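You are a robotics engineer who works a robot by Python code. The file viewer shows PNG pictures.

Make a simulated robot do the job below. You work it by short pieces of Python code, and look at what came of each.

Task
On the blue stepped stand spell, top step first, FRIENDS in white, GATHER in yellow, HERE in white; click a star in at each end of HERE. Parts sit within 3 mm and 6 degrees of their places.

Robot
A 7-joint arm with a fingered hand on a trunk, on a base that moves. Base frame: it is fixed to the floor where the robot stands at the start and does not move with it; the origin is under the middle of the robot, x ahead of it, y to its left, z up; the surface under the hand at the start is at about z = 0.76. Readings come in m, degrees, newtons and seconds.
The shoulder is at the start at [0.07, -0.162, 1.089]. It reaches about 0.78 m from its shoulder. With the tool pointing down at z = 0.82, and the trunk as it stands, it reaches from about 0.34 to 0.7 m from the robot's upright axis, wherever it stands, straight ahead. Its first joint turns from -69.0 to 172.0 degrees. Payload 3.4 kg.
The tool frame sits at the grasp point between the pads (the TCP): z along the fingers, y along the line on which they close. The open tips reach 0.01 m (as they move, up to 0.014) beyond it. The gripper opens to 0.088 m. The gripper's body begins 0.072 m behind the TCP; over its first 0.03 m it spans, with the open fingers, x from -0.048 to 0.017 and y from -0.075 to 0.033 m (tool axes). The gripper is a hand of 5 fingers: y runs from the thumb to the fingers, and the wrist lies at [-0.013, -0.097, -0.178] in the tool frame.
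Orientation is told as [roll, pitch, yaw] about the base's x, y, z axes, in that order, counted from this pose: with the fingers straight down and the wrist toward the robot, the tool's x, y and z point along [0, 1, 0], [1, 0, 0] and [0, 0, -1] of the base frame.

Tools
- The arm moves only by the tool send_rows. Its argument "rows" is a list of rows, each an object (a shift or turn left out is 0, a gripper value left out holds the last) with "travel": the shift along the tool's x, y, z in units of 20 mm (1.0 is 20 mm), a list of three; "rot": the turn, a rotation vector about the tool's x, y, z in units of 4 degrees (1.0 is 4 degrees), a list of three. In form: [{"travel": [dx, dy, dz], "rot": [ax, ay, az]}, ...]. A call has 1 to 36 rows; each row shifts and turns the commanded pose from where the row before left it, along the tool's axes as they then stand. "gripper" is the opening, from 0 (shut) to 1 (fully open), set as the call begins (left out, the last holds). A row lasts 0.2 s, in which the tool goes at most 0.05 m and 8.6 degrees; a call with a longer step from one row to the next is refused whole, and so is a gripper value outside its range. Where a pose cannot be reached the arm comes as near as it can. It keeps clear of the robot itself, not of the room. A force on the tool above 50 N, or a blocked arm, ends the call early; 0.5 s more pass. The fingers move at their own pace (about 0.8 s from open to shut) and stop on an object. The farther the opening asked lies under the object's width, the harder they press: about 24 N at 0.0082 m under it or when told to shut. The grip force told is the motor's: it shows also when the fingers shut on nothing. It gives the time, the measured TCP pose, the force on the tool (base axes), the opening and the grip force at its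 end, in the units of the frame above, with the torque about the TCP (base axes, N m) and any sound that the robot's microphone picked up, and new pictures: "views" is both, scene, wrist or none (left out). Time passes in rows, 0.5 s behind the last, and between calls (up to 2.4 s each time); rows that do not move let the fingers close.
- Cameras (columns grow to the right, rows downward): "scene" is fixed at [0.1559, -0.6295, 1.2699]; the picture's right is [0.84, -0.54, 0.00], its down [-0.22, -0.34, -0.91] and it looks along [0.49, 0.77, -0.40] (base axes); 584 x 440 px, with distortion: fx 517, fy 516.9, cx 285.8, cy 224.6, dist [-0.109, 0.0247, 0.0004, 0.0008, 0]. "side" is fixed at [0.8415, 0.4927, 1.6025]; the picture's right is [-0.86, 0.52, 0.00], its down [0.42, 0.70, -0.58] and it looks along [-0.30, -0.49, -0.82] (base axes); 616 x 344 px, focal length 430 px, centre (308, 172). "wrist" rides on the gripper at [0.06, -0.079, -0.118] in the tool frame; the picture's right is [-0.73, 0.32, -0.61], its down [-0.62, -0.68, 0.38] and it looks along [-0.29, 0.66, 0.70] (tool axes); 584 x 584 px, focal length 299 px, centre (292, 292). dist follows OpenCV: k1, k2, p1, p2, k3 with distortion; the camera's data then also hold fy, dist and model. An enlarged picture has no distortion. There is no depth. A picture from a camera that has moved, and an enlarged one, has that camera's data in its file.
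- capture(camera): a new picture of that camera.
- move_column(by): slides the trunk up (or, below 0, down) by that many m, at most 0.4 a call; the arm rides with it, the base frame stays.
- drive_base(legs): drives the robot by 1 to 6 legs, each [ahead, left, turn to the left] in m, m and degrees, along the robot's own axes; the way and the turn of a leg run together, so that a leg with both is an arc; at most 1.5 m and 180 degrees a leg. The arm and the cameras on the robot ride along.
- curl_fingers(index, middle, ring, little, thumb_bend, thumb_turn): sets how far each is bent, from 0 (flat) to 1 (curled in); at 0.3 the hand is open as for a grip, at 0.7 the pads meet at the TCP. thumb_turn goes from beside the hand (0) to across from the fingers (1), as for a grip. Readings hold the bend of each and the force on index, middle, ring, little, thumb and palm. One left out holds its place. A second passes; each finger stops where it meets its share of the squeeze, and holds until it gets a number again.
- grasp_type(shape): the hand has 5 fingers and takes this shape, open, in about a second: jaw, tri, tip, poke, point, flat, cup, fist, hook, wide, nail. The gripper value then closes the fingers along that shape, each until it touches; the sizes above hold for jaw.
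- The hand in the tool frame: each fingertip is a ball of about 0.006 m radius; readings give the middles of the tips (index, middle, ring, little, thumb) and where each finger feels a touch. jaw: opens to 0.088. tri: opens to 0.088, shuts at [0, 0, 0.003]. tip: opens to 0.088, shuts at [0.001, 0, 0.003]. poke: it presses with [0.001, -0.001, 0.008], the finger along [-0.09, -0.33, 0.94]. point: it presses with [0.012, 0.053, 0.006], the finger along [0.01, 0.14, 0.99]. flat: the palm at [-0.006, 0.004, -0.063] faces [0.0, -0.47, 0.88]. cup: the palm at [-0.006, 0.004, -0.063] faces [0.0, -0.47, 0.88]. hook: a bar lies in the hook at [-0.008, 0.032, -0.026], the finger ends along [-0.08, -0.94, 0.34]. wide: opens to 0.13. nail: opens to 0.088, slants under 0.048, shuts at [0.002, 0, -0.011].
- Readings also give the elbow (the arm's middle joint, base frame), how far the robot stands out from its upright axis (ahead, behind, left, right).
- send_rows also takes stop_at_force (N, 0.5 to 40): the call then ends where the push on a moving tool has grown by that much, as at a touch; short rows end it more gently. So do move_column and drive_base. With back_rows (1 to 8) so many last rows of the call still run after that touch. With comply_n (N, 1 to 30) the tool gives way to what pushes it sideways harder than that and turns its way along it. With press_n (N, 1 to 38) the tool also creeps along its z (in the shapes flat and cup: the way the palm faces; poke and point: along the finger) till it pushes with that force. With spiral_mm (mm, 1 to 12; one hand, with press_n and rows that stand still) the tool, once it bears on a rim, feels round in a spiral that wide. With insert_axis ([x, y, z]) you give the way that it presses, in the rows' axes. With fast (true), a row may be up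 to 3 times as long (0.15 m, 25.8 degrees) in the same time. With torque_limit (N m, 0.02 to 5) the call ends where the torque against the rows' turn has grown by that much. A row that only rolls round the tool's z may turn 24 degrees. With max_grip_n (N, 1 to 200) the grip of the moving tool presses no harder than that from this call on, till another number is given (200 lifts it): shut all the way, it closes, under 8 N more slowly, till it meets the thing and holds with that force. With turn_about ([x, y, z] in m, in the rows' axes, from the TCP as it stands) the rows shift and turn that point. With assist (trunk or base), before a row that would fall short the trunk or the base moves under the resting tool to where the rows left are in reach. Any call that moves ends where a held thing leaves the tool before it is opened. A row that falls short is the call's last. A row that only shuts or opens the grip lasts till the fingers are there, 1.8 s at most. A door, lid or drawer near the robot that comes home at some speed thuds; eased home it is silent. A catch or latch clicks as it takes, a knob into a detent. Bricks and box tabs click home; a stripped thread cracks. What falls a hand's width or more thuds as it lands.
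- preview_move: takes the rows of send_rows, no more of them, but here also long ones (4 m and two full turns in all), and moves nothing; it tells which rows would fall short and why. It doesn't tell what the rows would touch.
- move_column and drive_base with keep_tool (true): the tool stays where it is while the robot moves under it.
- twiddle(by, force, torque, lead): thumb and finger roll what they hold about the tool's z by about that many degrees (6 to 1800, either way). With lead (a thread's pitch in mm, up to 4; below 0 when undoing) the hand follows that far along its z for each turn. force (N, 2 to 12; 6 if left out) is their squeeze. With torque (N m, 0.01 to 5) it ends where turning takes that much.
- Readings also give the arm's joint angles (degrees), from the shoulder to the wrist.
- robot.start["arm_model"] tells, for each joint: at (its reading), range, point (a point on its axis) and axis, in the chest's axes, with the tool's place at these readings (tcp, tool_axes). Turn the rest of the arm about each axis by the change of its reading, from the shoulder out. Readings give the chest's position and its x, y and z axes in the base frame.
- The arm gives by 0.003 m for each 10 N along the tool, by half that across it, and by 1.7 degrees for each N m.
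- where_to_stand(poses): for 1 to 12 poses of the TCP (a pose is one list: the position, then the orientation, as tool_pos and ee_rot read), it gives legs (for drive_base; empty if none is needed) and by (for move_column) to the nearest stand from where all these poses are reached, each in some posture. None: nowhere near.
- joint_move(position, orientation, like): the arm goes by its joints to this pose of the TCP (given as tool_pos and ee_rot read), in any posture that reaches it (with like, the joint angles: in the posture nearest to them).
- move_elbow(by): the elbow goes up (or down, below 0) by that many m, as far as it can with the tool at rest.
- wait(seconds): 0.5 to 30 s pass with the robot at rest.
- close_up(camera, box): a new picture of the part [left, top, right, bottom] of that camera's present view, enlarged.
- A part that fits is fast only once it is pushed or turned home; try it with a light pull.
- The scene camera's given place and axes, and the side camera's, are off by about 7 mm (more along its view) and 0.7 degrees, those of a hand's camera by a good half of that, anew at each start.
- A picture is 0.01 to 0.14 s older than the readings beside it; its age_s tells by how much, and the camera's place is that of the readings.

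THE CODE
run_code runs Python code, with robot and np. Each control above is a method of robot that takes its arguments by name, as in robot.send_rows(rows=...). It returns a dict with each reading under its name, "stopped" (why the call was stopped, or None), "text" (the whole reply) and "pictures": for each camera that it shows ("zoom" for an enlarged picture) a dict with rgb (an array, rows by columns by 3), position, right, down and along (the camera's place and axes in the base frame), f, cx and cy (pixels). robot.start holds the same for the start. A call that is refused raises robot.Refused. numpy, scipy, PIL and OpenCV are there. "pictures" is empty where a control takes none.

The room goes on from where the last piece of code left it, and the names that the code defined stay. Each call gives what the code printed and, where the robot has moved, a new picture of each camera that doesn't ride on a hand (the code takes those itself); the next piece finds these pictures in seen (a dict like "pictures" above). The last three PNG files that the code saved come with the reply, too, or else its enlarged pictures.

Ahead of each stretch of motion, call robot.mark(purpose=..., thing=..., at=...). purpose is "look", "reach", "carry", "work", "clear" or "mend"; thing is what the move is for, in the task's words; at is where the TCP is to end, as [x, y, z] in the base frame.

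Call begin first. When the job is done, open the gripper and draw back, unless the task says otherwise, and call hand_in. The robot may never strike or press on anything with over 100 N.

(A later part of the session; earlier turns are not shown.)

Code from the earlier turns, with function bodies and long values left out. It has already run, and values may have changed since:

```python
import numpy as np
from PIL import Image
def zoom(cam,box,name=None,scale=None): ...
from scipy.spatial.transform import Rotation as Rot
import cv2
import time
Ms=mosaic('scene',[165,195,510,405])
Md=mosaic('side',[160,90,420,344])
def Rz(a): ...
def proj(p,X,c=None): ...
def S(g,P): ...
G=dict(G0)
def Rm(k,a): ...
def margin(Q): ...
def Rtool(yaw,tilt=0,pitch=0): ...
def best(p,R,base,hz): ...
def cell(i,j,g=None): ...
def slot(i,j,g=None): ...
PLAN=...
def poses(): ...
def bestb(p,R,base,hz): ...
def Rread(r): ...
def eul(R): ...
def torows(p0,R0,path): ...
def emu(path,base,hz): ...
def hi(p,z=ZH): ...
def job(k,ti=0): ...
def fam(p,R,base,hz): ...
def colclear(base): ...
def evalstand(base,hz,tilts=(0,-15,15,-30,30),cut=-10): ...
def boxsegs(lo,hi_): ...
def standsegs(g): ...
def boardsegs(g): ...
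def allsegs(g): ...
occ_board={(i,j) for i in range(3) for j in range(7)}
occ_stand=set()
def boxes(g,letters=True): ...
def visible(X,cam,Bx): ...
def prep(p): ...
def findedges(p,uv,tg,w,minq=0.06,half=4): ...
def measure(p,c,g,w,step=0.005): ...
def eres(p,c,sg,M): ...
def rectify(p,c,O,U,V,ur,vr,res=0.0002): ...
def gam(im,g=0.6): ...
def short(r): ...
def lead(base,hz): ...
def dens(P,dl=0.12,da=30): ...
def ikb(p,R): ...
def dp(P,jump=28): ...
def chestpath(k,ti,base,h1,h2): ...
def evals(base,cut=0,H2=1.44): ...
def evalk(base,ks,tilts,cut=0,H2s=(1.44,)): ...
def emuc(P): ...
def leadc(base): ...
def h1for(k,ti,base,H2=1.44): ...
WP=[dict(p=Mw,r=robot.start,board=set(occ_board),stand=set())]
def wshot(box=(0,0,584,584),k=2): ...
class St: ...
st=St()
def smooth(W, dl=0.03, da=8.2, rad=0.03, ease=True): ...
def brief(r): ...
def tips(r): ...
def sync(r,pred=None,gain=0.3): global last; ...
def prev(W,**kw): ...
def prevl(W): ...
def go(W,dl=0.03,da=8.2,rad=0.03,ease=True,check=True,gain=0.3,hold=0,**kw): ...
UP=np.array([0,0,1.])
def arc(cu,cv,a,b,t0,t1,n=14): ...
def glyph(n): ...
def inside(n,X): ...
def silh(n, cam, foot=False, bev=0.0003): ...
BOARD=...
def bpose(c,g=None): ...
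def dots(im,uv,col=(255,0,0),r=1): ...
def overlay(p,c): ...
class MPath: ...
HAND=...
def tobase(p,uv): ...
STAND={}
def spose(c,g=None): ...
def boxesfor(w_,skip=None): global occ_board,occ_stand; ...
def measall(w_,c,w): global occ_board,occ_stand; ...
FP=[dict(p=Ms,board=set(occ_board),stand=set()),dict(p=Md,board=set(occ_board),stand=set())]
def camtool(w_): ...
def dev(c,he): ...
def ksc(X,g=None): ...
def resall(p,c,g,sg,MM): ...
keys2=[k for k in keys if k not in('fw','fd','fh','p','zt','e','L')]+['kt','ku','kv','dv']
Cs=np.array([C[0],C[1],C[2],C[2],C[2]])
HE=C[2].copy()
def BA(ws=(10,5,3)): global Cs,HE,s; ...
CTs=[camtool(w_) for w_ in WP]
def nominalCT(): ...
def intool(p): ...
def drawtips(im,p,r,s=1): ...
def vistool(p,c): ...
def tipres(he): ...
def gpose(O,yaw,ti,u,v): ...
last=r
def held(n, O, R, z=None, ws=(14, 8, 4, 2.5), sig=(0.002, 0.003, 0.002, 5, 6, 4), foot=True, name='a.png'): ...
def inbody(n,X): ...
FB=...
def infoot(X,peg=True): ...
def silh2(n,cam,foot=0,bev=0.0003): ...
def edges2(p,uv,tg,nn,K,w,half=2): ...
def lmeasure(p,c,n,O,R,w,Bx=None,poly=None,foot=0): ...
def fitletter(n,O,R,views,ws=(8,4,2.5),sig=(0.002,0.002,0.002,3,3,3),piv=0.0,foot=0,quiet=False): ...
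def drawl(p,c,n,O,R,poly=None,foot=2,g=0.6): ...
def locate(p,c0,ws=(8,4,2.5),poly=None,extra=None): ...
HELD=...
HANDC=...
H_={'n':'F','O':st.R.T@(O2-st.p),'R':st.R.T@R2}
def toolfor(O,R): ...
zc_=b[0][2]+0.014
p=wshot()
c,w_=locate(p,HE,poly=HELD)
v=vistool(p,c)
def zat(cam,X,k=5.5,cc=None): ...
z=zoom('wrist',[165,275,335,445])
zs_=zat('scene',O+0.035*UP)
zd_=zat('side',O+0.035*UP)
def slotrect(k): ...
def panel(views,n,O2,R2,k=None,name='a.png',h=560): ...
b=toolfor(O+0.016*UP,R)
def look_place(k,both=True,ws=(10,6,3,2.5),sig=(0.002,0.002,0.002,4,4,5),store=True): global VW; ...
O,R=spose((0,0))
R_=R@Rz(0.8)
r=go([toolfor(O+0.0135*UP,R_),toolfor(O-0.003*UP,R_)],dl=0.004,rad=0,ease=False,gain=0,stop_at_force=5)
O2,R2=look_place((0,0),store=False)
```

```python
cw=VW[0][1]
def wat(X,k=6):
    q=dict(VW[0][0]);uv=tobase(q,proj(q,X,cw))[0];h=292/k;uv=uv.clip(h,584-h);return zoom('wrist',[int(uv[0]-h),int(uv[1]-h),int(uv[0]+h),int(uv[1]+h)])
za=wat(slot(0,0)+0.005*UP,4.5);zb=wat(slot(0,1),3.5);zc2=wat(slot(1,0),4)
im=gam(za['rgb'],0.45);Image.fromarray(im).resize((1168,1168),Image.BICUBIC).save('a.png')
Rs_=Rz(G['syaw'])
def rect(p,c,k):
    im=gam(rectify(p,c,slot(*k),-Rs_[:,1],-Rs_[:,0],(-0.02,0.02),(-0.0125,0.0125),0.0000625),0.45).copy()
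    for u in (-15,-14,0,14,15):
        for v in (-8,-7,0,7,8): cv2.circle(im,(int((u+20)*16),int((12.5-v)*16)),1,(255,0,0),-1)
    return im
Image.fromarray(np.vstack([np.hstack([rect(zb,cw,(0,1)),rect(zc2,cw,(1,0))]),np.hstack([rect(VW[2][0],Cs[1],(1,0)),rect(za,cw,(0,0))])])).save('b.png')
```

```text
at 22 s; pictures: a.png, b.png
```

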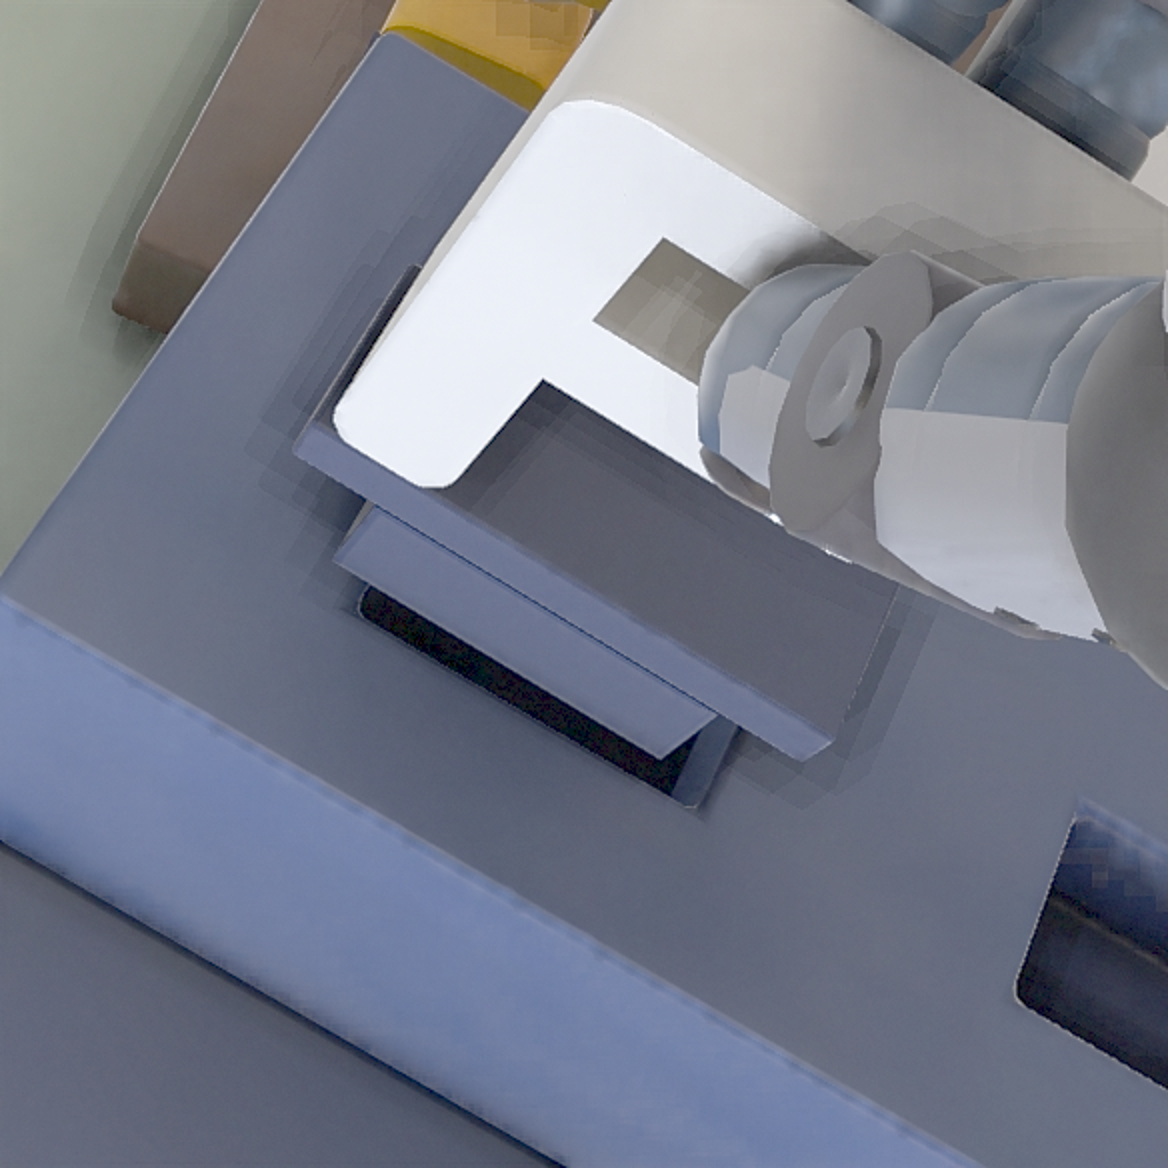

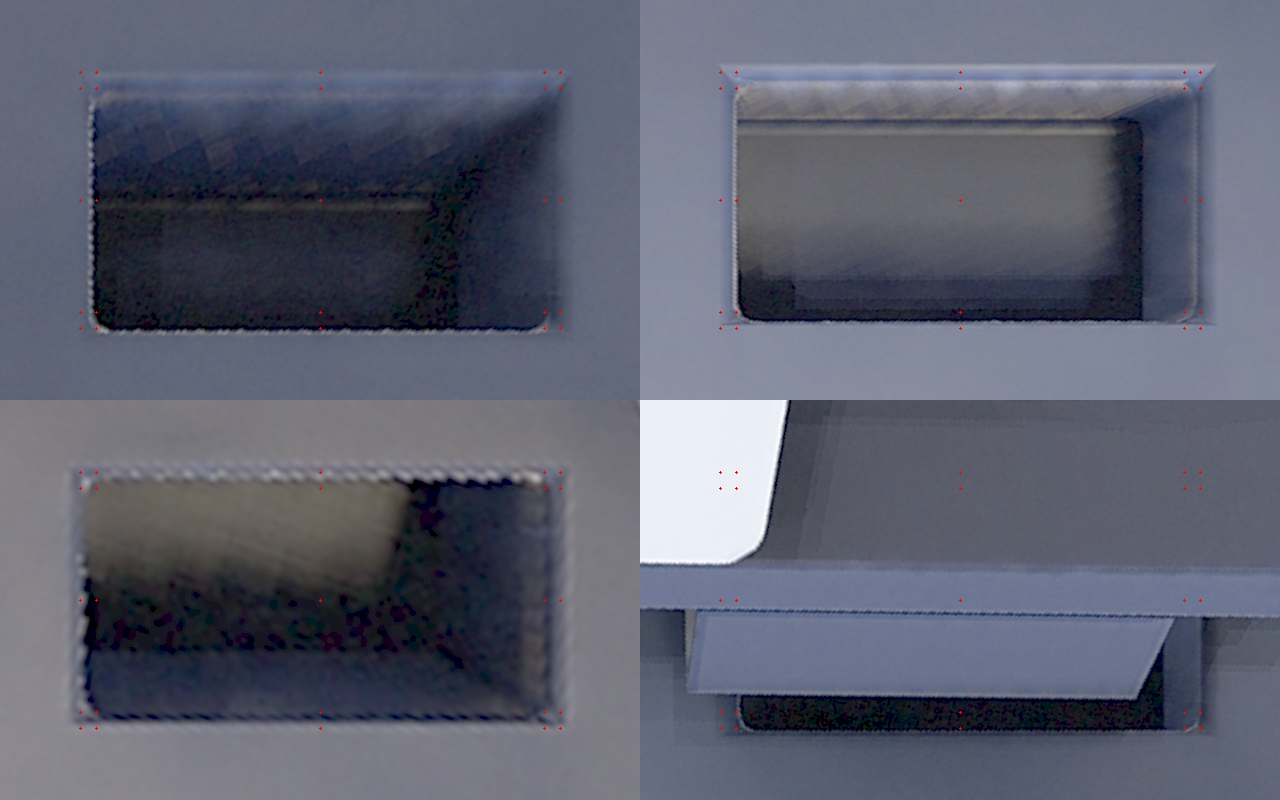

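```python
FB[1]=(np.array([-0.0065,-0.0139,-0.012]),np.array([0.0065,0.0139,0.001]))
SLOTS=[(i,j) for i in range(3) for j in range(7 if i==0 else 6)];G['so']=0.
def slot(i,j,g=None):
    g=g or G;n=7 if i==0 else 6;return S(g,[-i*g['d'],((n-1)/2-j)*g['p']+g['so'],-i*g['h']])[0]
SLN=np.array([[-1,0,0],[1,0,0],[0,-1,0],[0,1,0.]])
def slotsegs(g):
    a,b,z=0.0075,0.0145,-0.00045;L=np.array([[[-a,-0.0125,z],[-a,0.0125,z]],[[a,-0.0125,z],[a,0.0125,z]],[[-0.006,-b,z],[0.006,-b,z]],[[-0.006,b,z],[0.006,b,z]]])@Rz(g['syaw']).T
    return np.concatenate([L+slot(*k,g) for k in SLOTS])
def allsegs(g): return np.concatenate([standsegs(g),boardsegs(g),slotsegs(g)])
NS0=len(standsegs(G))+len(boardsegs(G))
def measure(p,c,g,w,step=0.005):
    sg=allsegs(g);idx=[];ts=[];cam=np.array(p['position'])
    for k,(a,b) in enumerate(sg):
        sp=step
        if k>=NS0:
            sl,e=divmod(k-NS0,4);d=cam-(a+b)/2
            if SLOTS[sl] in occ_stand or (Rz(g['syaw'])@SLN[e])@d/d[2]<0.03: continue
            sp=0.0015
        n=int(np.linalg.norm(b-a)/sp);idx+=[k]*n;ts+=list((np.arange(n)+0.5)/n)
    idx=np.array(idx);ts=np.array(ts)[:,None];X=sg[idx,0]*(1-ts)+sg[idx,1]*ts
    v=visible(X+np.where(idx>=NS0,0.0005,0)[:,None]*UP,cam,boxes(g))&(((X-cam)@p['along'])>0.03)
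    idx,ts,X=idx[v],ts[v],X[v];uv=proj(p,X,c);tg=proj(p,X+1e-3*(sg[idx,1]-sg[idx,0]),c)-uv;tg/=np.linalg.norm(tg,axis=1)[:,None]
    m,n,ok,q=findedges(p,uv,tg,w)
    return idx[ok],ts[ok],m[ok],n[ok]
def measall(w_,c,w):
    global occ_board,occ_stand
    p=w_['p'];poly=w_.get('poly');sv=occ_board,occ_stand;occ_board,occ_stand=w_['board'],w_['stand']
    M=measure(p,c,G,w,0.004);occ_board,occ_stand=sv
    if poly is not None:
        k=~MPath(poly).contains_points(tobase(p,M[2]));M=tuple(a[k] for a in M)
    Ls={}
    for k in w_['board']:
        if BOARD[k][0] in 'GSC*': continue
        m=lmeasure(p,c,BOARD[k][0],*bpose(k),w,boxesfor(w_,('b',k)),poly)
        if m: Ls[k]=tuple(a[::2] for a in m)
    return M,Ls
pics=FP+WP;Cs=np.array(list(Cs[:5])+[w_['c'] for w_ in WP[3:]]);keys2=[k for k in keys2 if k not in('e','p','so')]+['e','p','so']
t=time.time();BA((3,3));print(time.time()-t)
o,R=nominalCT();CT=[o+R@HE[:3],R@Rot.from_rotvec(HE[3:]).as_matrix()];print(o)
O2,R2=look_place((0,0),store=False)
```

```text
[(2226, 0.19), (2397, 0.14), (2009, 0.16), (1007, 0.21), (802, 0.2), (726, 0.22), (530, 0.22), (460, 0.24)]
{'sx': 0.5464, 'sy': 0.0583, 'sz': 0.8764, 'syaw': -16.4118, 'p': 0.0558, 'd': 0.0548, 'h': 0.0459, 'L': 0.204, 'e': 0.0192, 'bk': 0.0351, 'zt': 0.7603, 'sw': 0.0125, 'sd': 0.008, 'bx': 0.729, 'by': -0.0004, 'bz': 0.7793, 'byaw': -8.4314, 'bL': 0.2439, 'bW': 0.1046, 'bp': 0.0698, 'br': 0.0778, 'fw': 0.0203, 'fd': 0.0066, 'fh': 0.0064, 'bo': -0.0003, 'kt': 1.0561, 'ku': 1.0064, 'kv': 1.0163, 'dv': -0.0002, 'so': 0.0001}
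[[ 0.0045  0.0003  0.005   0.0056  0.0048 -0.0032]
 [ 0.0008 -0.0013  0.0013  0.0016 -0.008   0.0011]]
[-0.0005  0.0011 -0.0014  0.0048  0.0037 -0.001 ]
[[-0.6771 -1.4841 -0.216   0.3699  2.1017 -0.223 ]
 [ 1.233   0.0789  0.5964  1.0724 -1.2066 -0.4443]
 [-0.0752 -0.3745 -0.2773 -0.9634 -0.7869  0.0619]
 [-0.5329  0.6401 -1.0128 -2.0914  0.07   -0.252 ]
 [ 0.2903  0.6286  0.3228  1.4866 -0.0513 -0.2677]
 [-0.5406  0.2002  0.1833  1.6102  1.8594  0.6733]]
[-1.1674  0.3563  0.7413 -0.2094  0.1108 -0.0127  0.3612 -0.8219 -0.3944 -0.6713]
55.53810453414917
[ 0.0594 -0.0786 -0.118 ]
  locate 280 478 0.26 [ 1.5  0.4 -0.2  1.1  0.2 -0.1]
  vis-cmd mm [-0.  -0.3  0.5] [-0.06  0.07  0.03]
  fit F mm [ 0.1 -0.5 -0.5] deg [ 0.6 -0.1 -0. ] [(142, 0.76), (96, 0.31), (159, 0.24)]
  vs slot: peg mm [0.7 3.7 0.5] deg [ 2.6 -0.2  0.4]
at 22 s; pictures: a.png
```

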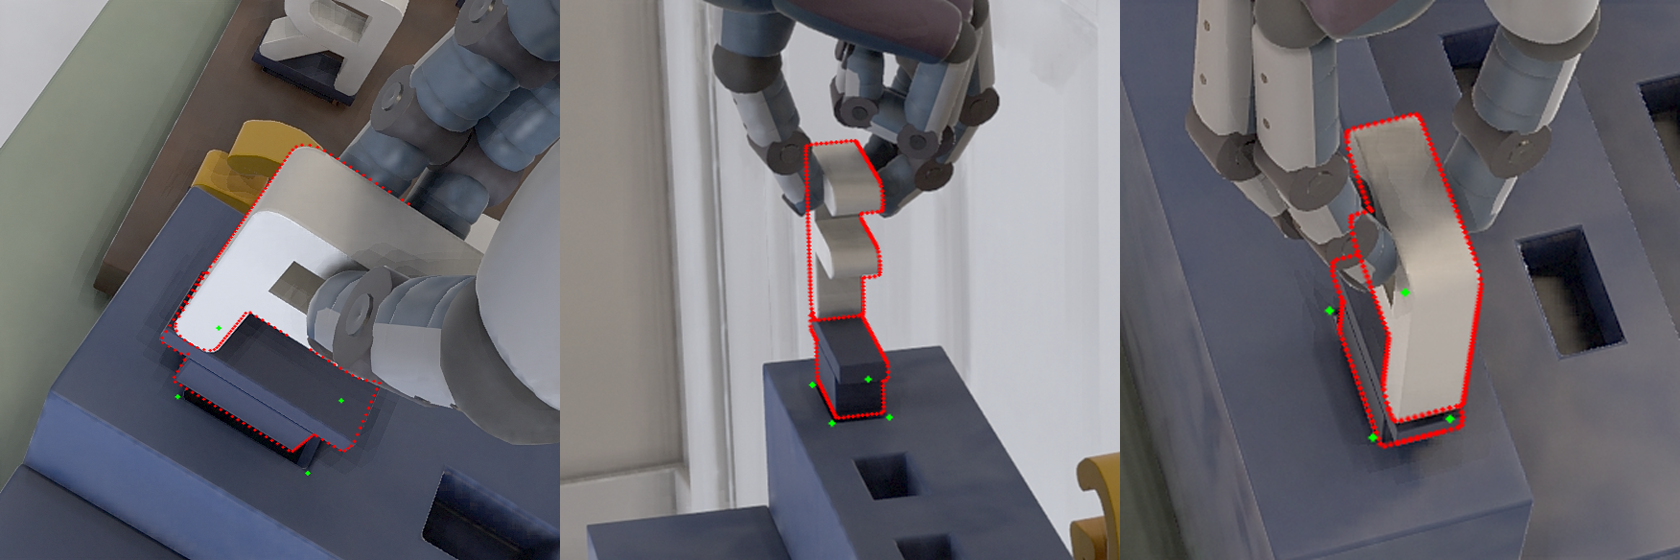

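```python
def cornerpose(k,al,be,it,iu,z,f=1.0,ref=None):
    O,R=spose(k);sx=np.sign(be);sy=-np.sign(al);Rl=R@Rm(0,np.radians(al*f))@Rm(1,np.radians(be*f))
    C0=O+R@np.array([sx*(7.4-it),sy*(14.4-iu),z])/1000
    return C0-Rl@np.array([sx*0.007,sy*0.014,-0.012]),Rl
def hoverpose(k,al,be,z=3.5): return toolfor(*cornerpose(k,al,be,1.4,1.6,z))
def entry(k,al,be,zend=-10):
    W=[(1.4,1.6,1.5,1),(1.4,1.6,-0.6,1),(1.3,1.5,-1.2,1),(0.2,0.2,-1.3,1),(-0.7,-0.8,-1.6,1),(-0.6,-0.7,-2.8,0.85),(-0.3,-0.3,-4.3,0.55),(0.1,0.1,-6,0.25),(0.4,0.4,-8,0),(0.4,0.4,zend,0)]
    return [toolfor(*cornerpose(k,al,be,*w)) for w in W]
def rowsgo(P,check=True,**kw):
    rows=torows(st.p,st.R,P)
    if check:
        tx=short(robot.preview_move(rows=rows));assert tx.startswith('every'),tx
    r=robot.send_rows(rows=rows,**kw);brief(r);sync(r,P[-1],0);return r
for al in(5,-5):
    for be in(8,-8):
        print(al,be,np.round(eul(hoverpose((0,0),al,be)[1]),1),prevl([(st.p+0.002*UP,st.R),hoverpose((0,0),al,be)]+entry((0,0),al,be))[:200])
```

```text
5 8 [ 19.4   5.2 -13.3] every row is in reach
5 -8 [ 18.8 -10.7 -14.7] would fall short: row 2 (row 2: joint 6, 7 at its end (1 is at the shoulder); short by 0.01 m and 7.0 degrees; another posture of the arm reaches the last pose; with assist the robot looks for a place
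-5 8 [  9.4   5.7 -14.2] every row is in reach
-5 -8 [  8.6 -10.2 -12.8] every row is in reach
at 22 s; pictures: scene, side
```

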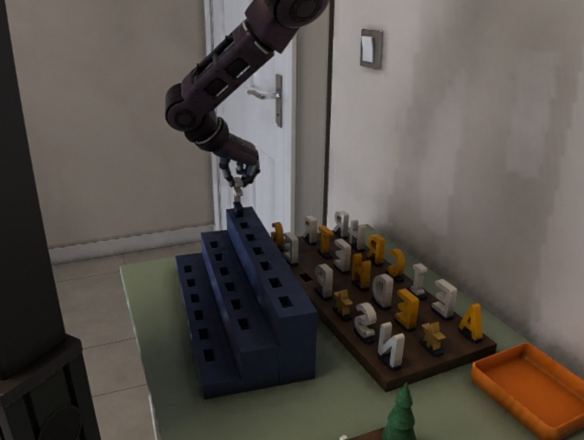

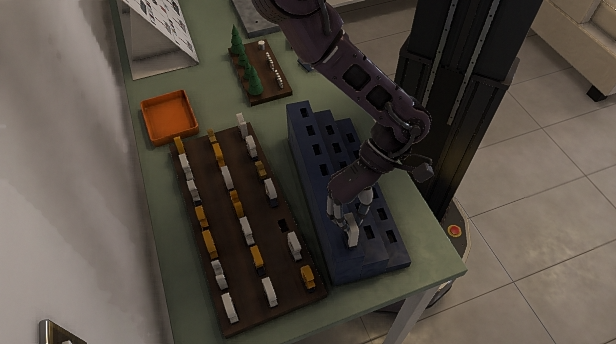

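```python
robot.mark(purpose='mend',thing='white F',at=toolfor(*spose((0,0)))[0].tolist())
r=go([(st.p+0.003*UP,st.R),hoverpose((0,0),5,8,3.0)],dl=0.004,da=3.5,rad=0,ease=False,gain=0,hold=1);tips(r)
def corner(k,al,be):
    O,R=spose(k);sx=np.sign(be);sy=-np.sign(al);O2=st.p+st.R@H_['O'];R2=st.R@H_['R']
    c=R.T@(O2+R2@np.array([sx*0.007,sy*0.014,-0.012])-O)*1000;print('  corner inset t,u,z',np.round([7.4-sx*c[0],14.4-sy*c[1],c[2]],1))
O2,R2=look_place((0,0));corner((0,0),5,8)
```

```text
t 23.7 p [0.6019, 0.2103, 0.9503] [19.2, 5.4, -13.4] F [-0.3, 0.7, -0.7] w 0.0083 gf 9.6 q [65, 17, -127, 95, 21, -73, 165] hz 1.4368   ['touch: [[0.0071, 0.0047, 0.0031], [-0.0055, 0.0027, 0.0024], -, -, [-0.0008, -0.01, 0.0017]]', "joints allow a turn about the tool's z of: [30.0, -110.0]"]
  err mm [ 0.  -0.3 -0.1] deg [-0.19  0.22 -0.09]
  tips [[6.6, 8.2, 3.2], [-5.8, 6.8, 2.6], [-0.3, -13.9, 1.7]] [2.7, 7.0, 0.1, 0.0, 9.6, 0.0]
  locate 290 508 0.18 [ 1.  -1.3  0.1  0.4 -2.5  2. ]
  vis-cmd mm [-0.5 -1.   0.7] [-0.01  0.16 -0.13]
  fit F mm [-0.3  0.1 -0.1] deg [ 0.1 -0.  -0.2] [(148, 1.01), (107, 0.31), (150, 0.13)]
  vs slot: peg mm [-1.6  0.2  5.9] deg [ 5.   8.1 -0. ]
  corner inset t,u,z [2.1 0.7 3.7]
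at 24 s; pictures: scene, side, a.png
```

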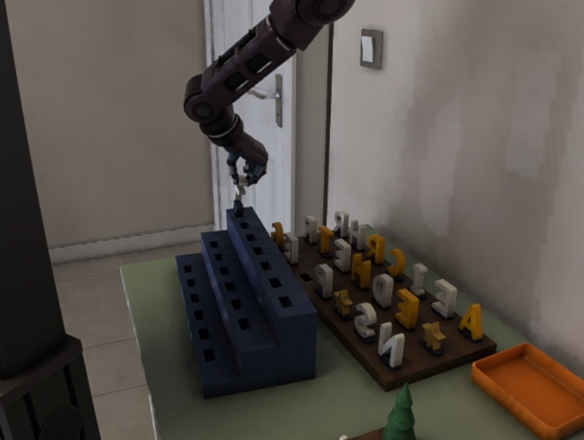

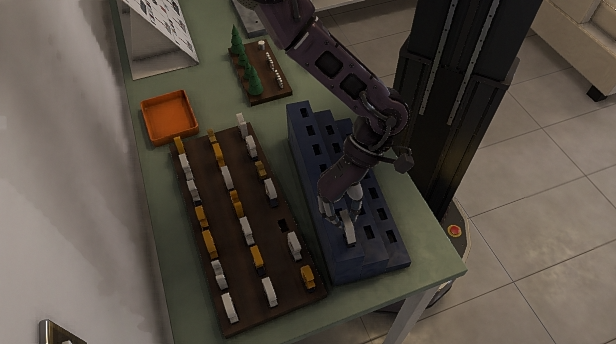

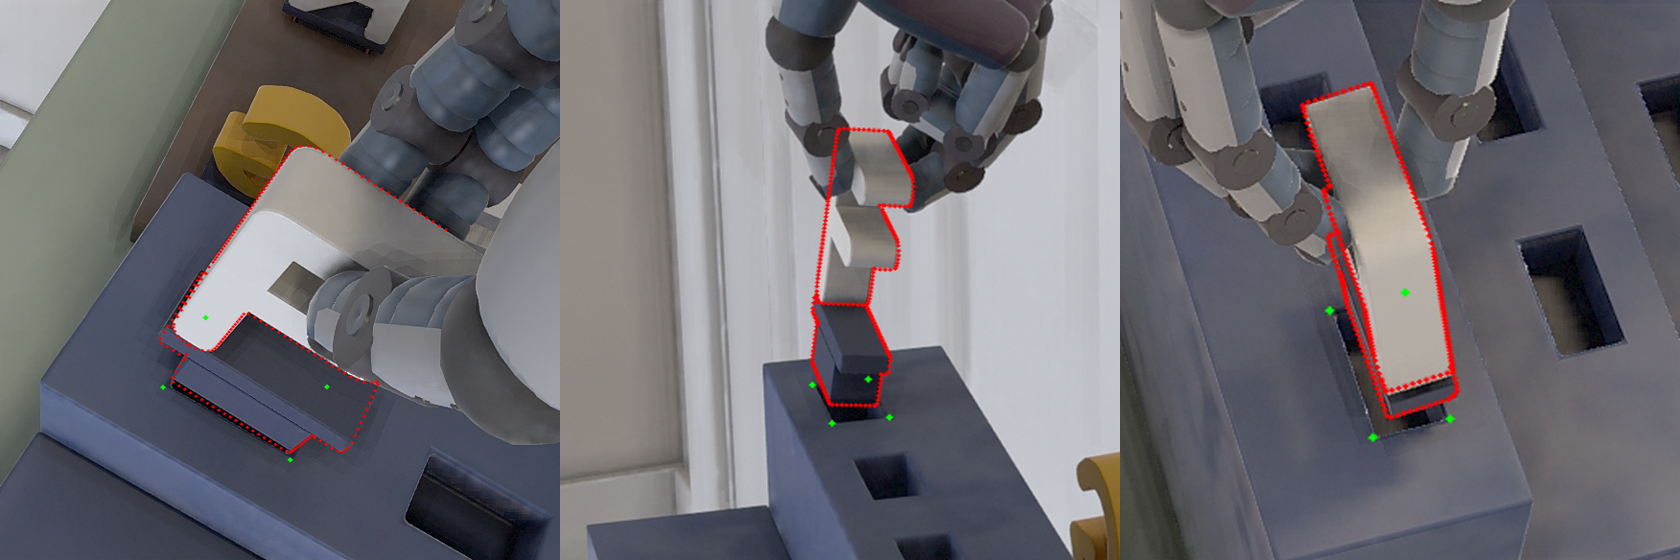

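```python
robot.mark(purpose='work',thing='white F',at=toolfor(*spose((0,0)))[0].tolist())
r=rowsgo(entry((0,0),5,8,-10.5),stop_at_force=6);tips(r)
O2,R2=look_place((0,0),store=False)
```

```text
t 26.3 p [0.5952, 0.2182, 0.9352] [13.8, -2.4, -13.4] F [0.0, 0.3, -0.5] w 0.008 gf 9.2 q [62, 9, -129, 87, 24, -80, 162] hz 1.4381   ['touch: [[0.0069, 0.0041, 0.0034], [-0.0081, 0.0046, 0.0043], -, -, [-0.0011, -0.01, 0.0032]]', "joints allow a turn about the tool's z of: [10.0, -130.0]"]
  err mm [ 0.1  0.6 -0.8] deg [-0.13  0.11  0.15]
  tips [[6.9, 9.0, 3.0], [-8.4, 6.4, 4.3], [-0.7, -14.3, 2.5]] [3.2, 5.3, 0.0, 0.0, 8.6, 0.0]
  locate 284 525 0.25 [ 0.8  0.5  0.2 -1.6 -0.8  1. ]
  vis-cmd mm [-0.1 -0.1 -0.2] [-0.07 -0.    0.18]
  fit F mm [ 0.7 -0.8 -0.6] deg [0.8 0.8 0.6] [(144, 0.87), (88, 0.35), (157, 0.28)]
  vs slot: peg mm [ -0.3  -0.1 -11.2] deg [0.7 0.8 0.8]
at 26 s; pictures: scene, side, a.png
```

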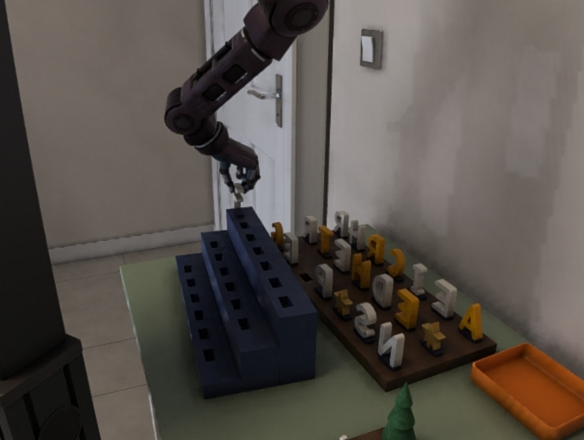

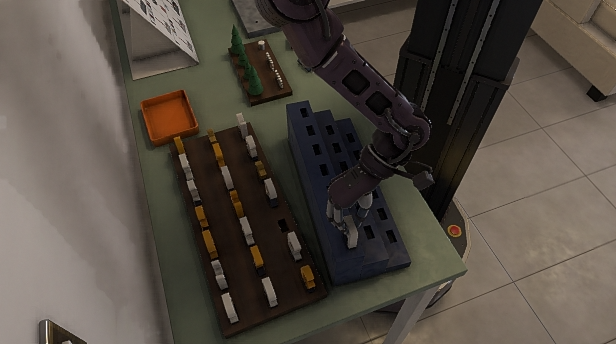

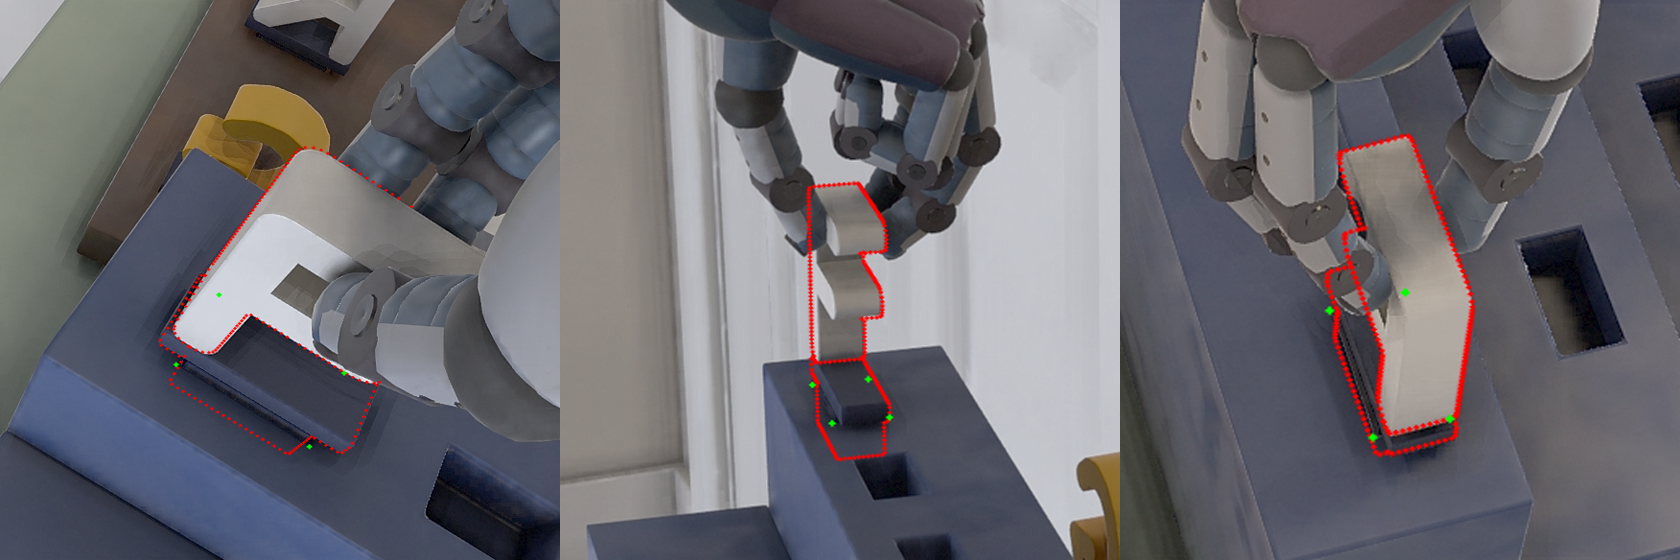

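```python
r=go([(st.p-0.005*UP,st.R)],dl=0.0015,ease=False,gain=0,stop_at_force=7);tips(r)
O2,R2=look_place((0,0),store=False)
```

```text
t 27.3 p [0.5946, 0.2202, 0.9345] [13.9, -2.7, -13.2] F [0.5, 1.3, 4.1] w 0.008 gf 8.3 q [61, 9, -127, 86, 22, -80, 161] hz 1.4378   ['touch: [[0.0065, 0.0041, 0.003], [-0.0075, 0.0044, 0.0044], -, -, [-0.0007, -0.0091, 0.0028]]', "joints allow a turn about the tool's z of: [20.0, -130.0]"]
  err mm [-0.4  2.6  3.7] deg [-0.03 -0.2   0.18]
  tips [[6.6, 8.7, 3.5], [-8.4, 6.4, 4.3], [-1.3, -12.3, 2.4]] [3.3, 5.7, 0.0, 0.0, 9.0, 0.0]
  locate 283 517 0.27 [-0.4  0.2  0.4  0.1  0.9 -0.9]
  vis-cmd mm [-0.  -1.6 -0.9] [-0.12 -0.23 -0.15]
  fit F mm [0.  0.2 0.6] deg [-1.  -0.2  0.1] [(138, 0.87), (85, 0.36), (161, 0.3)]
  vs slot: peg mm [ -0.1  -0.2 -12.8] deg [-0.3  0.1  0.9]
at 27 s; pictures: scene, side, a.png
```

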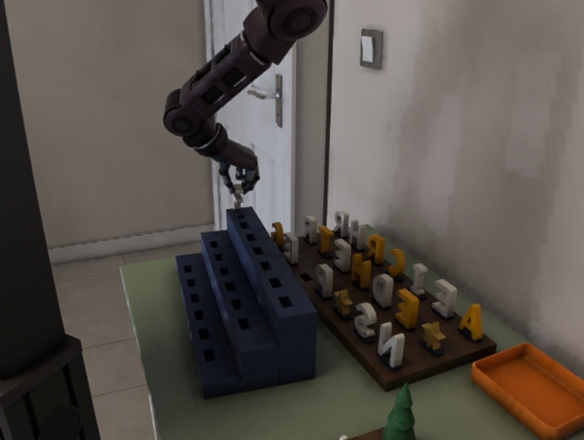

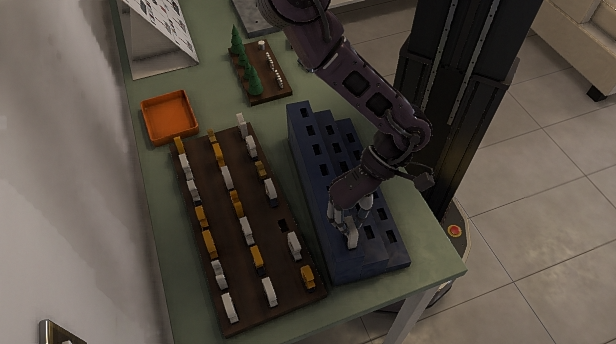

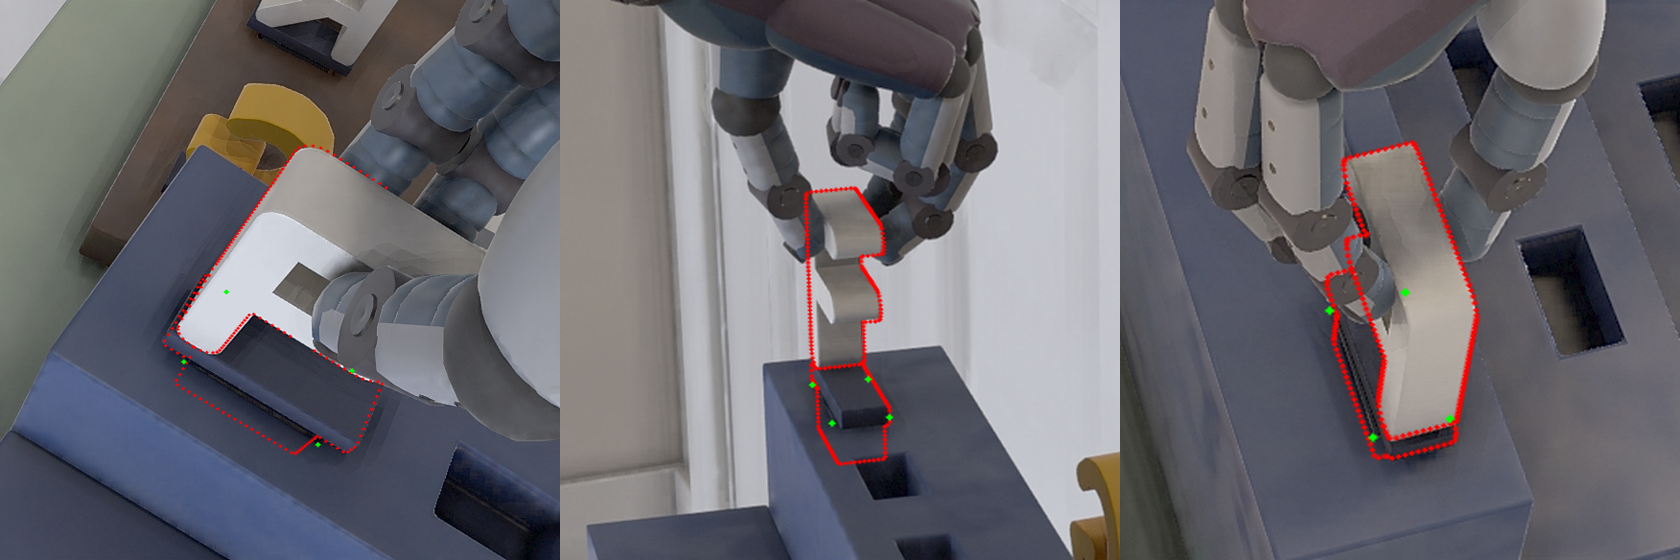

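```python
r=go([(st.p-0.006*UP,st.R)],dl=0.0015,ease=False,gain=0,stop_at_force=6);tips(r)
O2,R2=look_place((0,0),store=False)
```

```text
t 28.7 p [0.5941, 0.2174, 0.9263] [13.7, -2.9, -13.5] F [1.6, -0.8, 1.3] w 0.007 gf 8.9 q [59, 10, -126, 84, 21, -80, 160] hz 1.439   ['touch: [[0.0086, 0.0044, -0.0001], [-0.0064, 0.0037, 0.0092], -, -, [-0.0008, -0.0096, -0.0031]]', "joints allow a turn about the tool's z of: [20.0, -130.0]"]
  err mm [-0.5 -1.2 -1.3] deg [-0.12  0.08 -0.16]
  tips [[7.1, 7.5, 2.8], [-7.8, 4.9, 3.0], [-1.7, -10.9, 1.5]] [3.3, 7.5, 0.0, 0.0, 6.8, 0.1]
  locate 277 509 0.25 [-0.9  0.1 -0.4 -0.1 -1.2  0.9]
  vis-cmd mm [-0.  -1.2 -1.8] [-0.07 -0.01 -0.11]
  fit F mm [ 0.1 -0.2  7.6] deg [1.6 0.3 1.3] [(86, 0.33), (56, 0.86), (158, 0.27)]
  vs slot: peg mm [ -0.1   0.1 -13. ] deg [1.2 0.4 2. ]
at 29 s; pictures: scene, side, a.png
```

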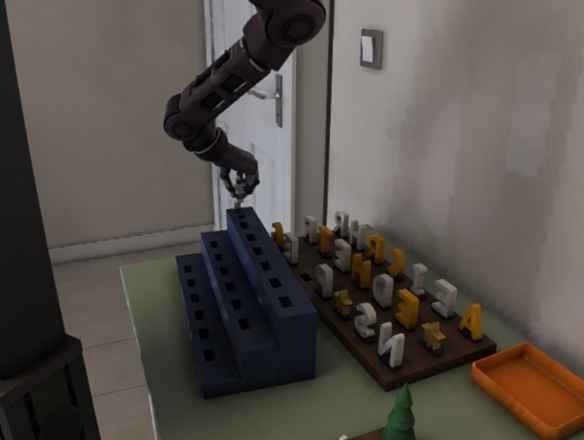

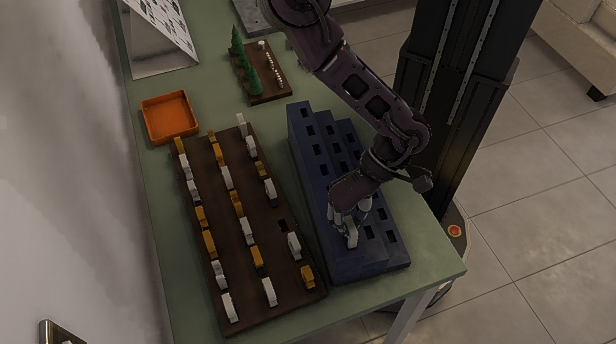

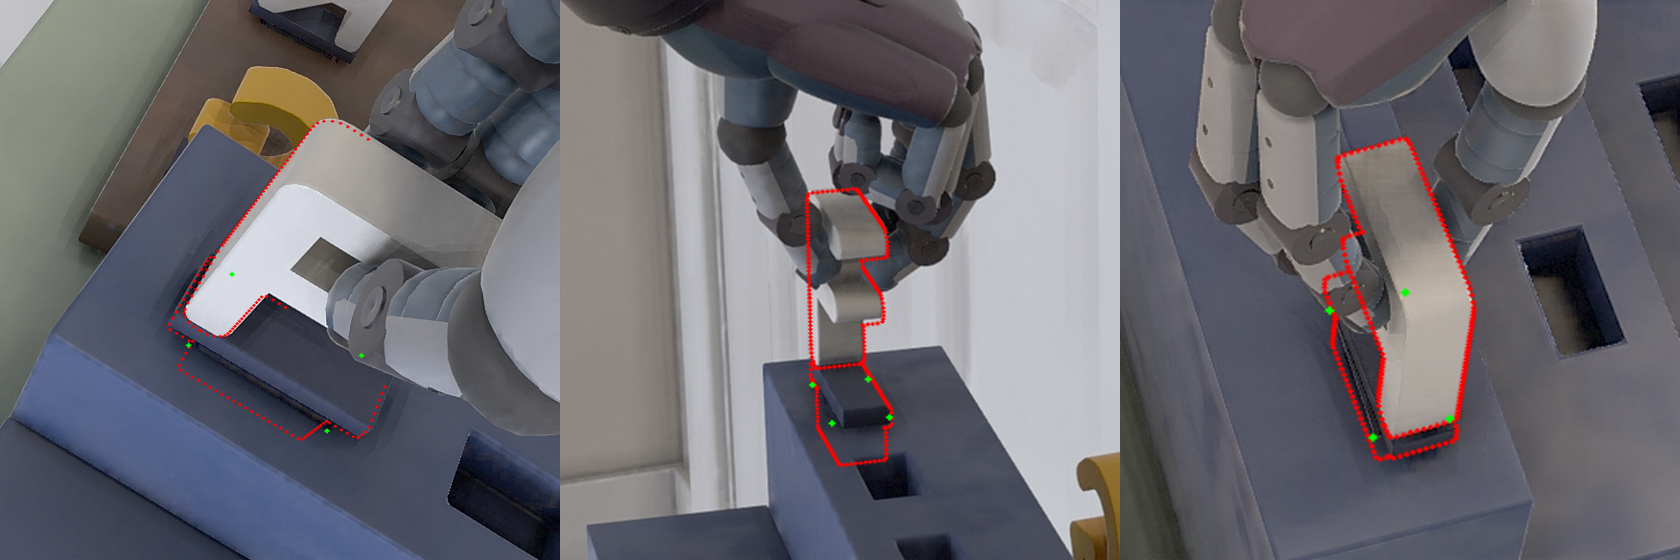

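```python
occ_stand.add((0,0));STAND[(0,0)]='F'
def gpose(O,yaw,ti,u,v):
    R=Rtool(yaw,ti);return O+Rz(yaw)@np.array([0,-u,v])/1000-R@np.array([0,-0.003,0.003]),R
def grip(n,ti):
    f=ti/28
    return {'R':(5,54.3),'E':(3,54.8),'D':(6,54.2),'N':(10.5,42.3),'S':(1,54),'G':(1.5,53.5),'I':(-3*f,54.8-1.6*f),'T':(-4*f,54.8-1.6*f),'A':(f,42.5),'H':(8.5,33-1.2*f),'*':(0,28.5)}[n]
ZT=0.965
def hz(): return 1.454-last['trunk travel left (down, up)'][1]
def slerp(R1,R2,f): return R1@Rot.from_rotvec(Rot.from_matrix(R1.T@R2).as_rotvec()*f).as_matrix()
def yawof(R): return (np.degrees(np.arctan2(R[1,1],R[0,1]))+90)%360-90
def midR(R1,R2,f):
    y1,y2=yawof(R1),yawof(R2);return Rz(y1+(y2-y1)*f)@slerp(Rz(-y1)@R1,Rz(-y2)@R2,f)
def build(k,o,start=None,stage=0):
    # returns dict of waypoint lists (world frame) for one letter
    n,c,s_,t=PLAN[k];p0,R0=start or (st.p,st.R);a=gpose(cell(*c),G['byaw'],o['ti'],*grip(n,o['ti']));Ob,Rb=bpose(c)
    d1,d2=o['d1'],o['d2'];J={'a':a};back=Rz(G['syaw'])[:,0]
    zt=max(ZT,p0[2]+0.03);za=a[0][2]+0.035
    W=[(hi(p0,zt),R0)];end=hi(a[0],max(za-d1,0.93 if d1==0 else 0))
    over=hi(a[0],max(end[2],0.95) if d1 else end[2])
    if abs(yawof(R0)-yawof(a[1]))>90:
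        m=hi(p0,zt)*(1-o['fr'])+hi(a[0],zt)*o['fr']+o['sh'];W.append((m,midR(R0,a[1],0.5)))
    elif p0[0]<slot(0,3)[0]-0.02 or True:
        q=p0+back*max(0.05,(slot(0,3)-p0)@back+0.05);W.append((hi(p0*0.5+a[0]*0.5 if (a[0]-p0)@back*0.5>(q-p0)@back else q,zt),midR(R0,a[1],0.6)))
    W.append((over,a[1]))
    if d1==0: W+=[(a[0]+0.03*UP,a[1]),a];J['reach']=W;J['down']=[]
    else: J['reach']=W;J['down']=[a]
    if stage==0: Hh={'n':n,'O':a[1].T@(Ob-a[0]),'R':a[1].T@Rb if t or n not in 'IATH*' else a[1].T@Rz(G['byaw'])}
    else: Hh=H_
    J['H']=Hh
    def tf(O,R): Rt=R@Hh['R'].T;return O-Rt@Hh['O'],Rt
    b=tf(*cornerpose(s_,o['al'],o['be'],1.4,1.6,6));e=tf(*spose(s_));J['b']=b;J['e']=e
    hp=a[0][2]-Ob[2]+0.013
    zc=(G['sz']+0.016 if s_[0]==0 else G['sz']+0.06+0.013)+hp
    J['lift']=[(a[0]+0.025*UP,a[1])];W=[(hi(a[0],max(0.84+0.015+hp,a[0][2]+0.03+d2)),a[1])]
    if s_[0]==0: q=hi(b[0]+back*0.05,zc)
    else: q=hi(b[0],zc)
    sb=hi(a[0],zc)
    if s_[0]>0 or c[0]==0: W=[(hi(a[0],max(zc-(0.0 if c[0]==0 else 0.03),W[0][0][2])),a[1])]
    if t: W.append((sb*(1-o['fc'])+q*o['fc']+o['sh'],midR(a[1],b[1],0.5)))
    elif s_[0]>0: W.append((sb*0.7+q*0.3,midR(a[1],b[1],0.3)))
    W.append((q,midR(a[1],b[1],0.93) if s_[0]==0 else b[1]))
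    if s_[0]==0: W.append((hi(b[0],zc-0.003),b[1]))
    W.append(b);J['carry']=W;return J
def checkjob(k,o,stage=0):
    J=build(k,o,stage=stage);d1,d2=o['d1'],o['d2'];sh=lambda W,d:[(p-d*UP,R) for p,R in W]
    P=(J['reach']+sh(J['down'],d1) if stage==0 else [])
    d0=d1 if stage==0 else 0
    P+=sh(J['lift'],d0)+sh(J['carry']+[J['e'],(hi(J['e'][0],ZT),J['e'][1])],d0+d2)
    if PLAN[k][3]:
        nx=cell(*PLAN[min(k+1,18)][1]);P+=sh([(hi(J['e'][0]*0.4+nx*0.6,ZT),Rtool(77))],d0+d2)
    return prevl(P)
def opt(**kw):
    o=dict(ti=0,d1=0,d2=0,al=5,be=-8,fr=0.5,fc=0.5,sh=np.zeros(3));o.update(kw);return o
def tryopts(k,L,stage=0,first=False):
    for kw in L:
        tx=checkjob(k,opt(**kw),stage);ok=tx.startswith('every');print(kw,'OK' if ok else tx[18:].replace('(1 is at the shoulder)','')[:90])
        if ok and first: return opt(**kw)
print(hz())
tryopts(1,[dict(ti=ti,d1=d1,d2=d2) for ti,d1 in((0,-0.15),(12,-0.125)) for d2 in (0,0.06,0.11)])
Image.new('RGB',(8,8)).save('a.png')
```

```text
1.439
{'ti': 0, 'd1': -0.15, 'd2': 0} OK
{'ti': 0, 'd1': -0.15, 'd2': 0.06} OK
{'ti': 0, 'd1': -0.15, 'd2': 0.11} OK
{'ti': 12, 'd1': -0.125, 'd2': 0} OK
{'ti': 12, 'd1': -0.125, 'd2': 0.06} OK
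{'ti': 12, 'd1': -0.125, 'd2': 0.11} OK
at 29 s; pictures: scene, side, a.png
```

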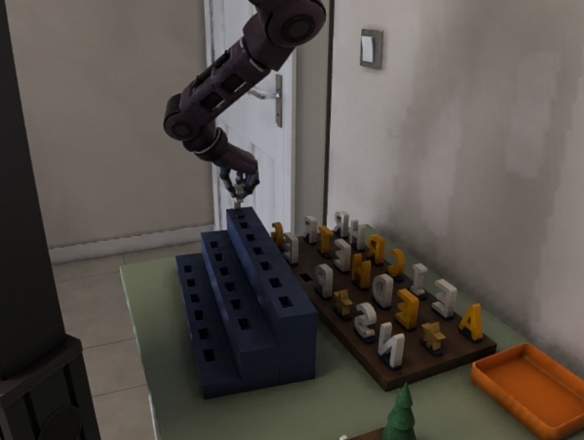

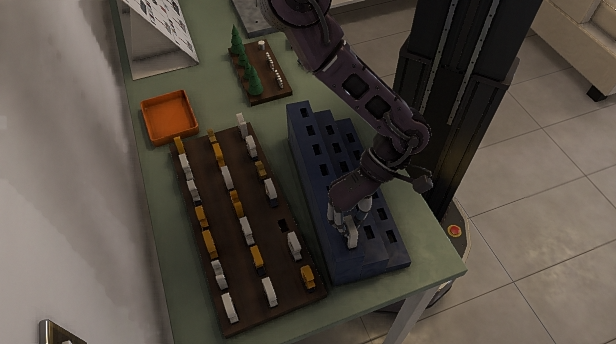

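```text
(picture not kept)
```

```python
OPEN=0.38
def col(d,**kw):
    r=robot.move_column(by=d,**kw);brief(r);sync(r,(st.p+d*UP*(0 if kw.get('keep_tool') else 1),st.R),0.5);return r
NAME=['white F','white R','white I','white E','white N','white D','white S','yellow G','yellow A','yellow T','yellow H','yellow E','yellow R','white H','white E','white R','white E','left star','right star']
def release(k):
    global last
    robot.mark(purpose='clear',thing=NAME[k],at=(st.p+0.03*UP).tolist())
    r=robot.send_rows(rows=[{}],gripper=OPEN);last=r;print('  released w',r['width'],'F',r['contact_force'])
def reach(k,o):
    J=build(k,o);robot.mark(purpose='reach',thing=NAME[k],at=J['a'][0].tolist())
    go(J['reach'],rad=0.025,gain=0.4)
    if o['d1']:
        col(o['d1']);go(J['down'],dl=0.02,gain=0.4)
    return J
def look_pick(k,J,draw=True):
    global cw
    n,c_,s_,t=PLAN[k];occ=occ_board.copy();occ_board.discard(c_)
    p=wshot((0,170,420,584),2);c,w_=locate(p,HE,poly=HAND);occ_board.add(c_);v=vistool(p,c);print('  vis-cmd mm',((v[0]-st.p)*1000).round(1),Rot.from_matrix(v[1]@st.R.T).as_rotvec(degrees=True).round(2));st.p,st.R=v
    w_['r']=last;w_['c']=c;CTs.append(camtool(w_));WP.append(w_)
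    e=Rz(G['byaw']).T@(st.p-J['a'][0])*1000;print('  off grasp (t,left,up) mm',e.round(1))
    z=zoom('wrist',[165,275,335,445]);im=drawl(z,c,n,*bpose(c_),HAND,0);drawtips(im,z,last)
    zs_=zat('scene',cell(*c_)+0.05*UP,5);m=(584-443)//2
    Image.fromarray(np.hstack([cv2.resize(im,(500,500)),cv2.resize(gam(zs_['rgb'])[:,m:m+443],(500,500))])).save('a.png');return e
release(0)
o=opt(ti=12,d1=-0.125,d2=0.07);J=reach(1,o);e=look_pick(1,J)
```

```text
released w 0.035 F [0.7, -0.5, -0.8]
t 32.9 p [0.8399, 0.1904, 0.9921] [12.2, 0.4, -8.0] F [0.2, -0.1, -0.9] w 0.035 gf 0.2 q [70, 22, -117, 54, 42, -41, 115] hz 1.4389   ["joints allow a turn about the tool's z of: [30.0, -80.0]"]
  err mm [ 1.4  1.  -4.5] deg [0.26 0.37 0.43]
t 35.0 p [0.8397, 0.1903, 0.8667] [12.2, 0.3, -8.2] F [0.6, 0.0, -0.2] w 0.035 gf 0.1 q [71, 21, -119, 54, 42, -41, 116] hz 1.3151   
  err mm [-0.2 -0.1 -0.4] deg [-0.01 -0.1  -0.2 ]
t 36.1 p [0.8373, 0.1889, 0.8379] [12.0, 0.1, -8.7] F [0.5, -0.9, 0.1] w 0.035 gf 0.1 q [66, 18, -118, 46, 42, -37, 116] hz 1.3152   ["joints allow a turn about the tool's z of: [20.0, -70.0]"]
  err mm [-1.2 -0.5  1.3] deg [ 0.01  0.1  -0.27]
  locate 47 177 0.31 [ 0.3 -0.4  0.1  1.9  2.9  0.3]
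  vis-cmd mm [-0.8 -2.   1. ] [-0.18 -0.17 -0.13]
  off grasp (t,left,up) mm [-0.9 -2.3  1.6]
at 36 s; pictures: scene, side, a.png
```

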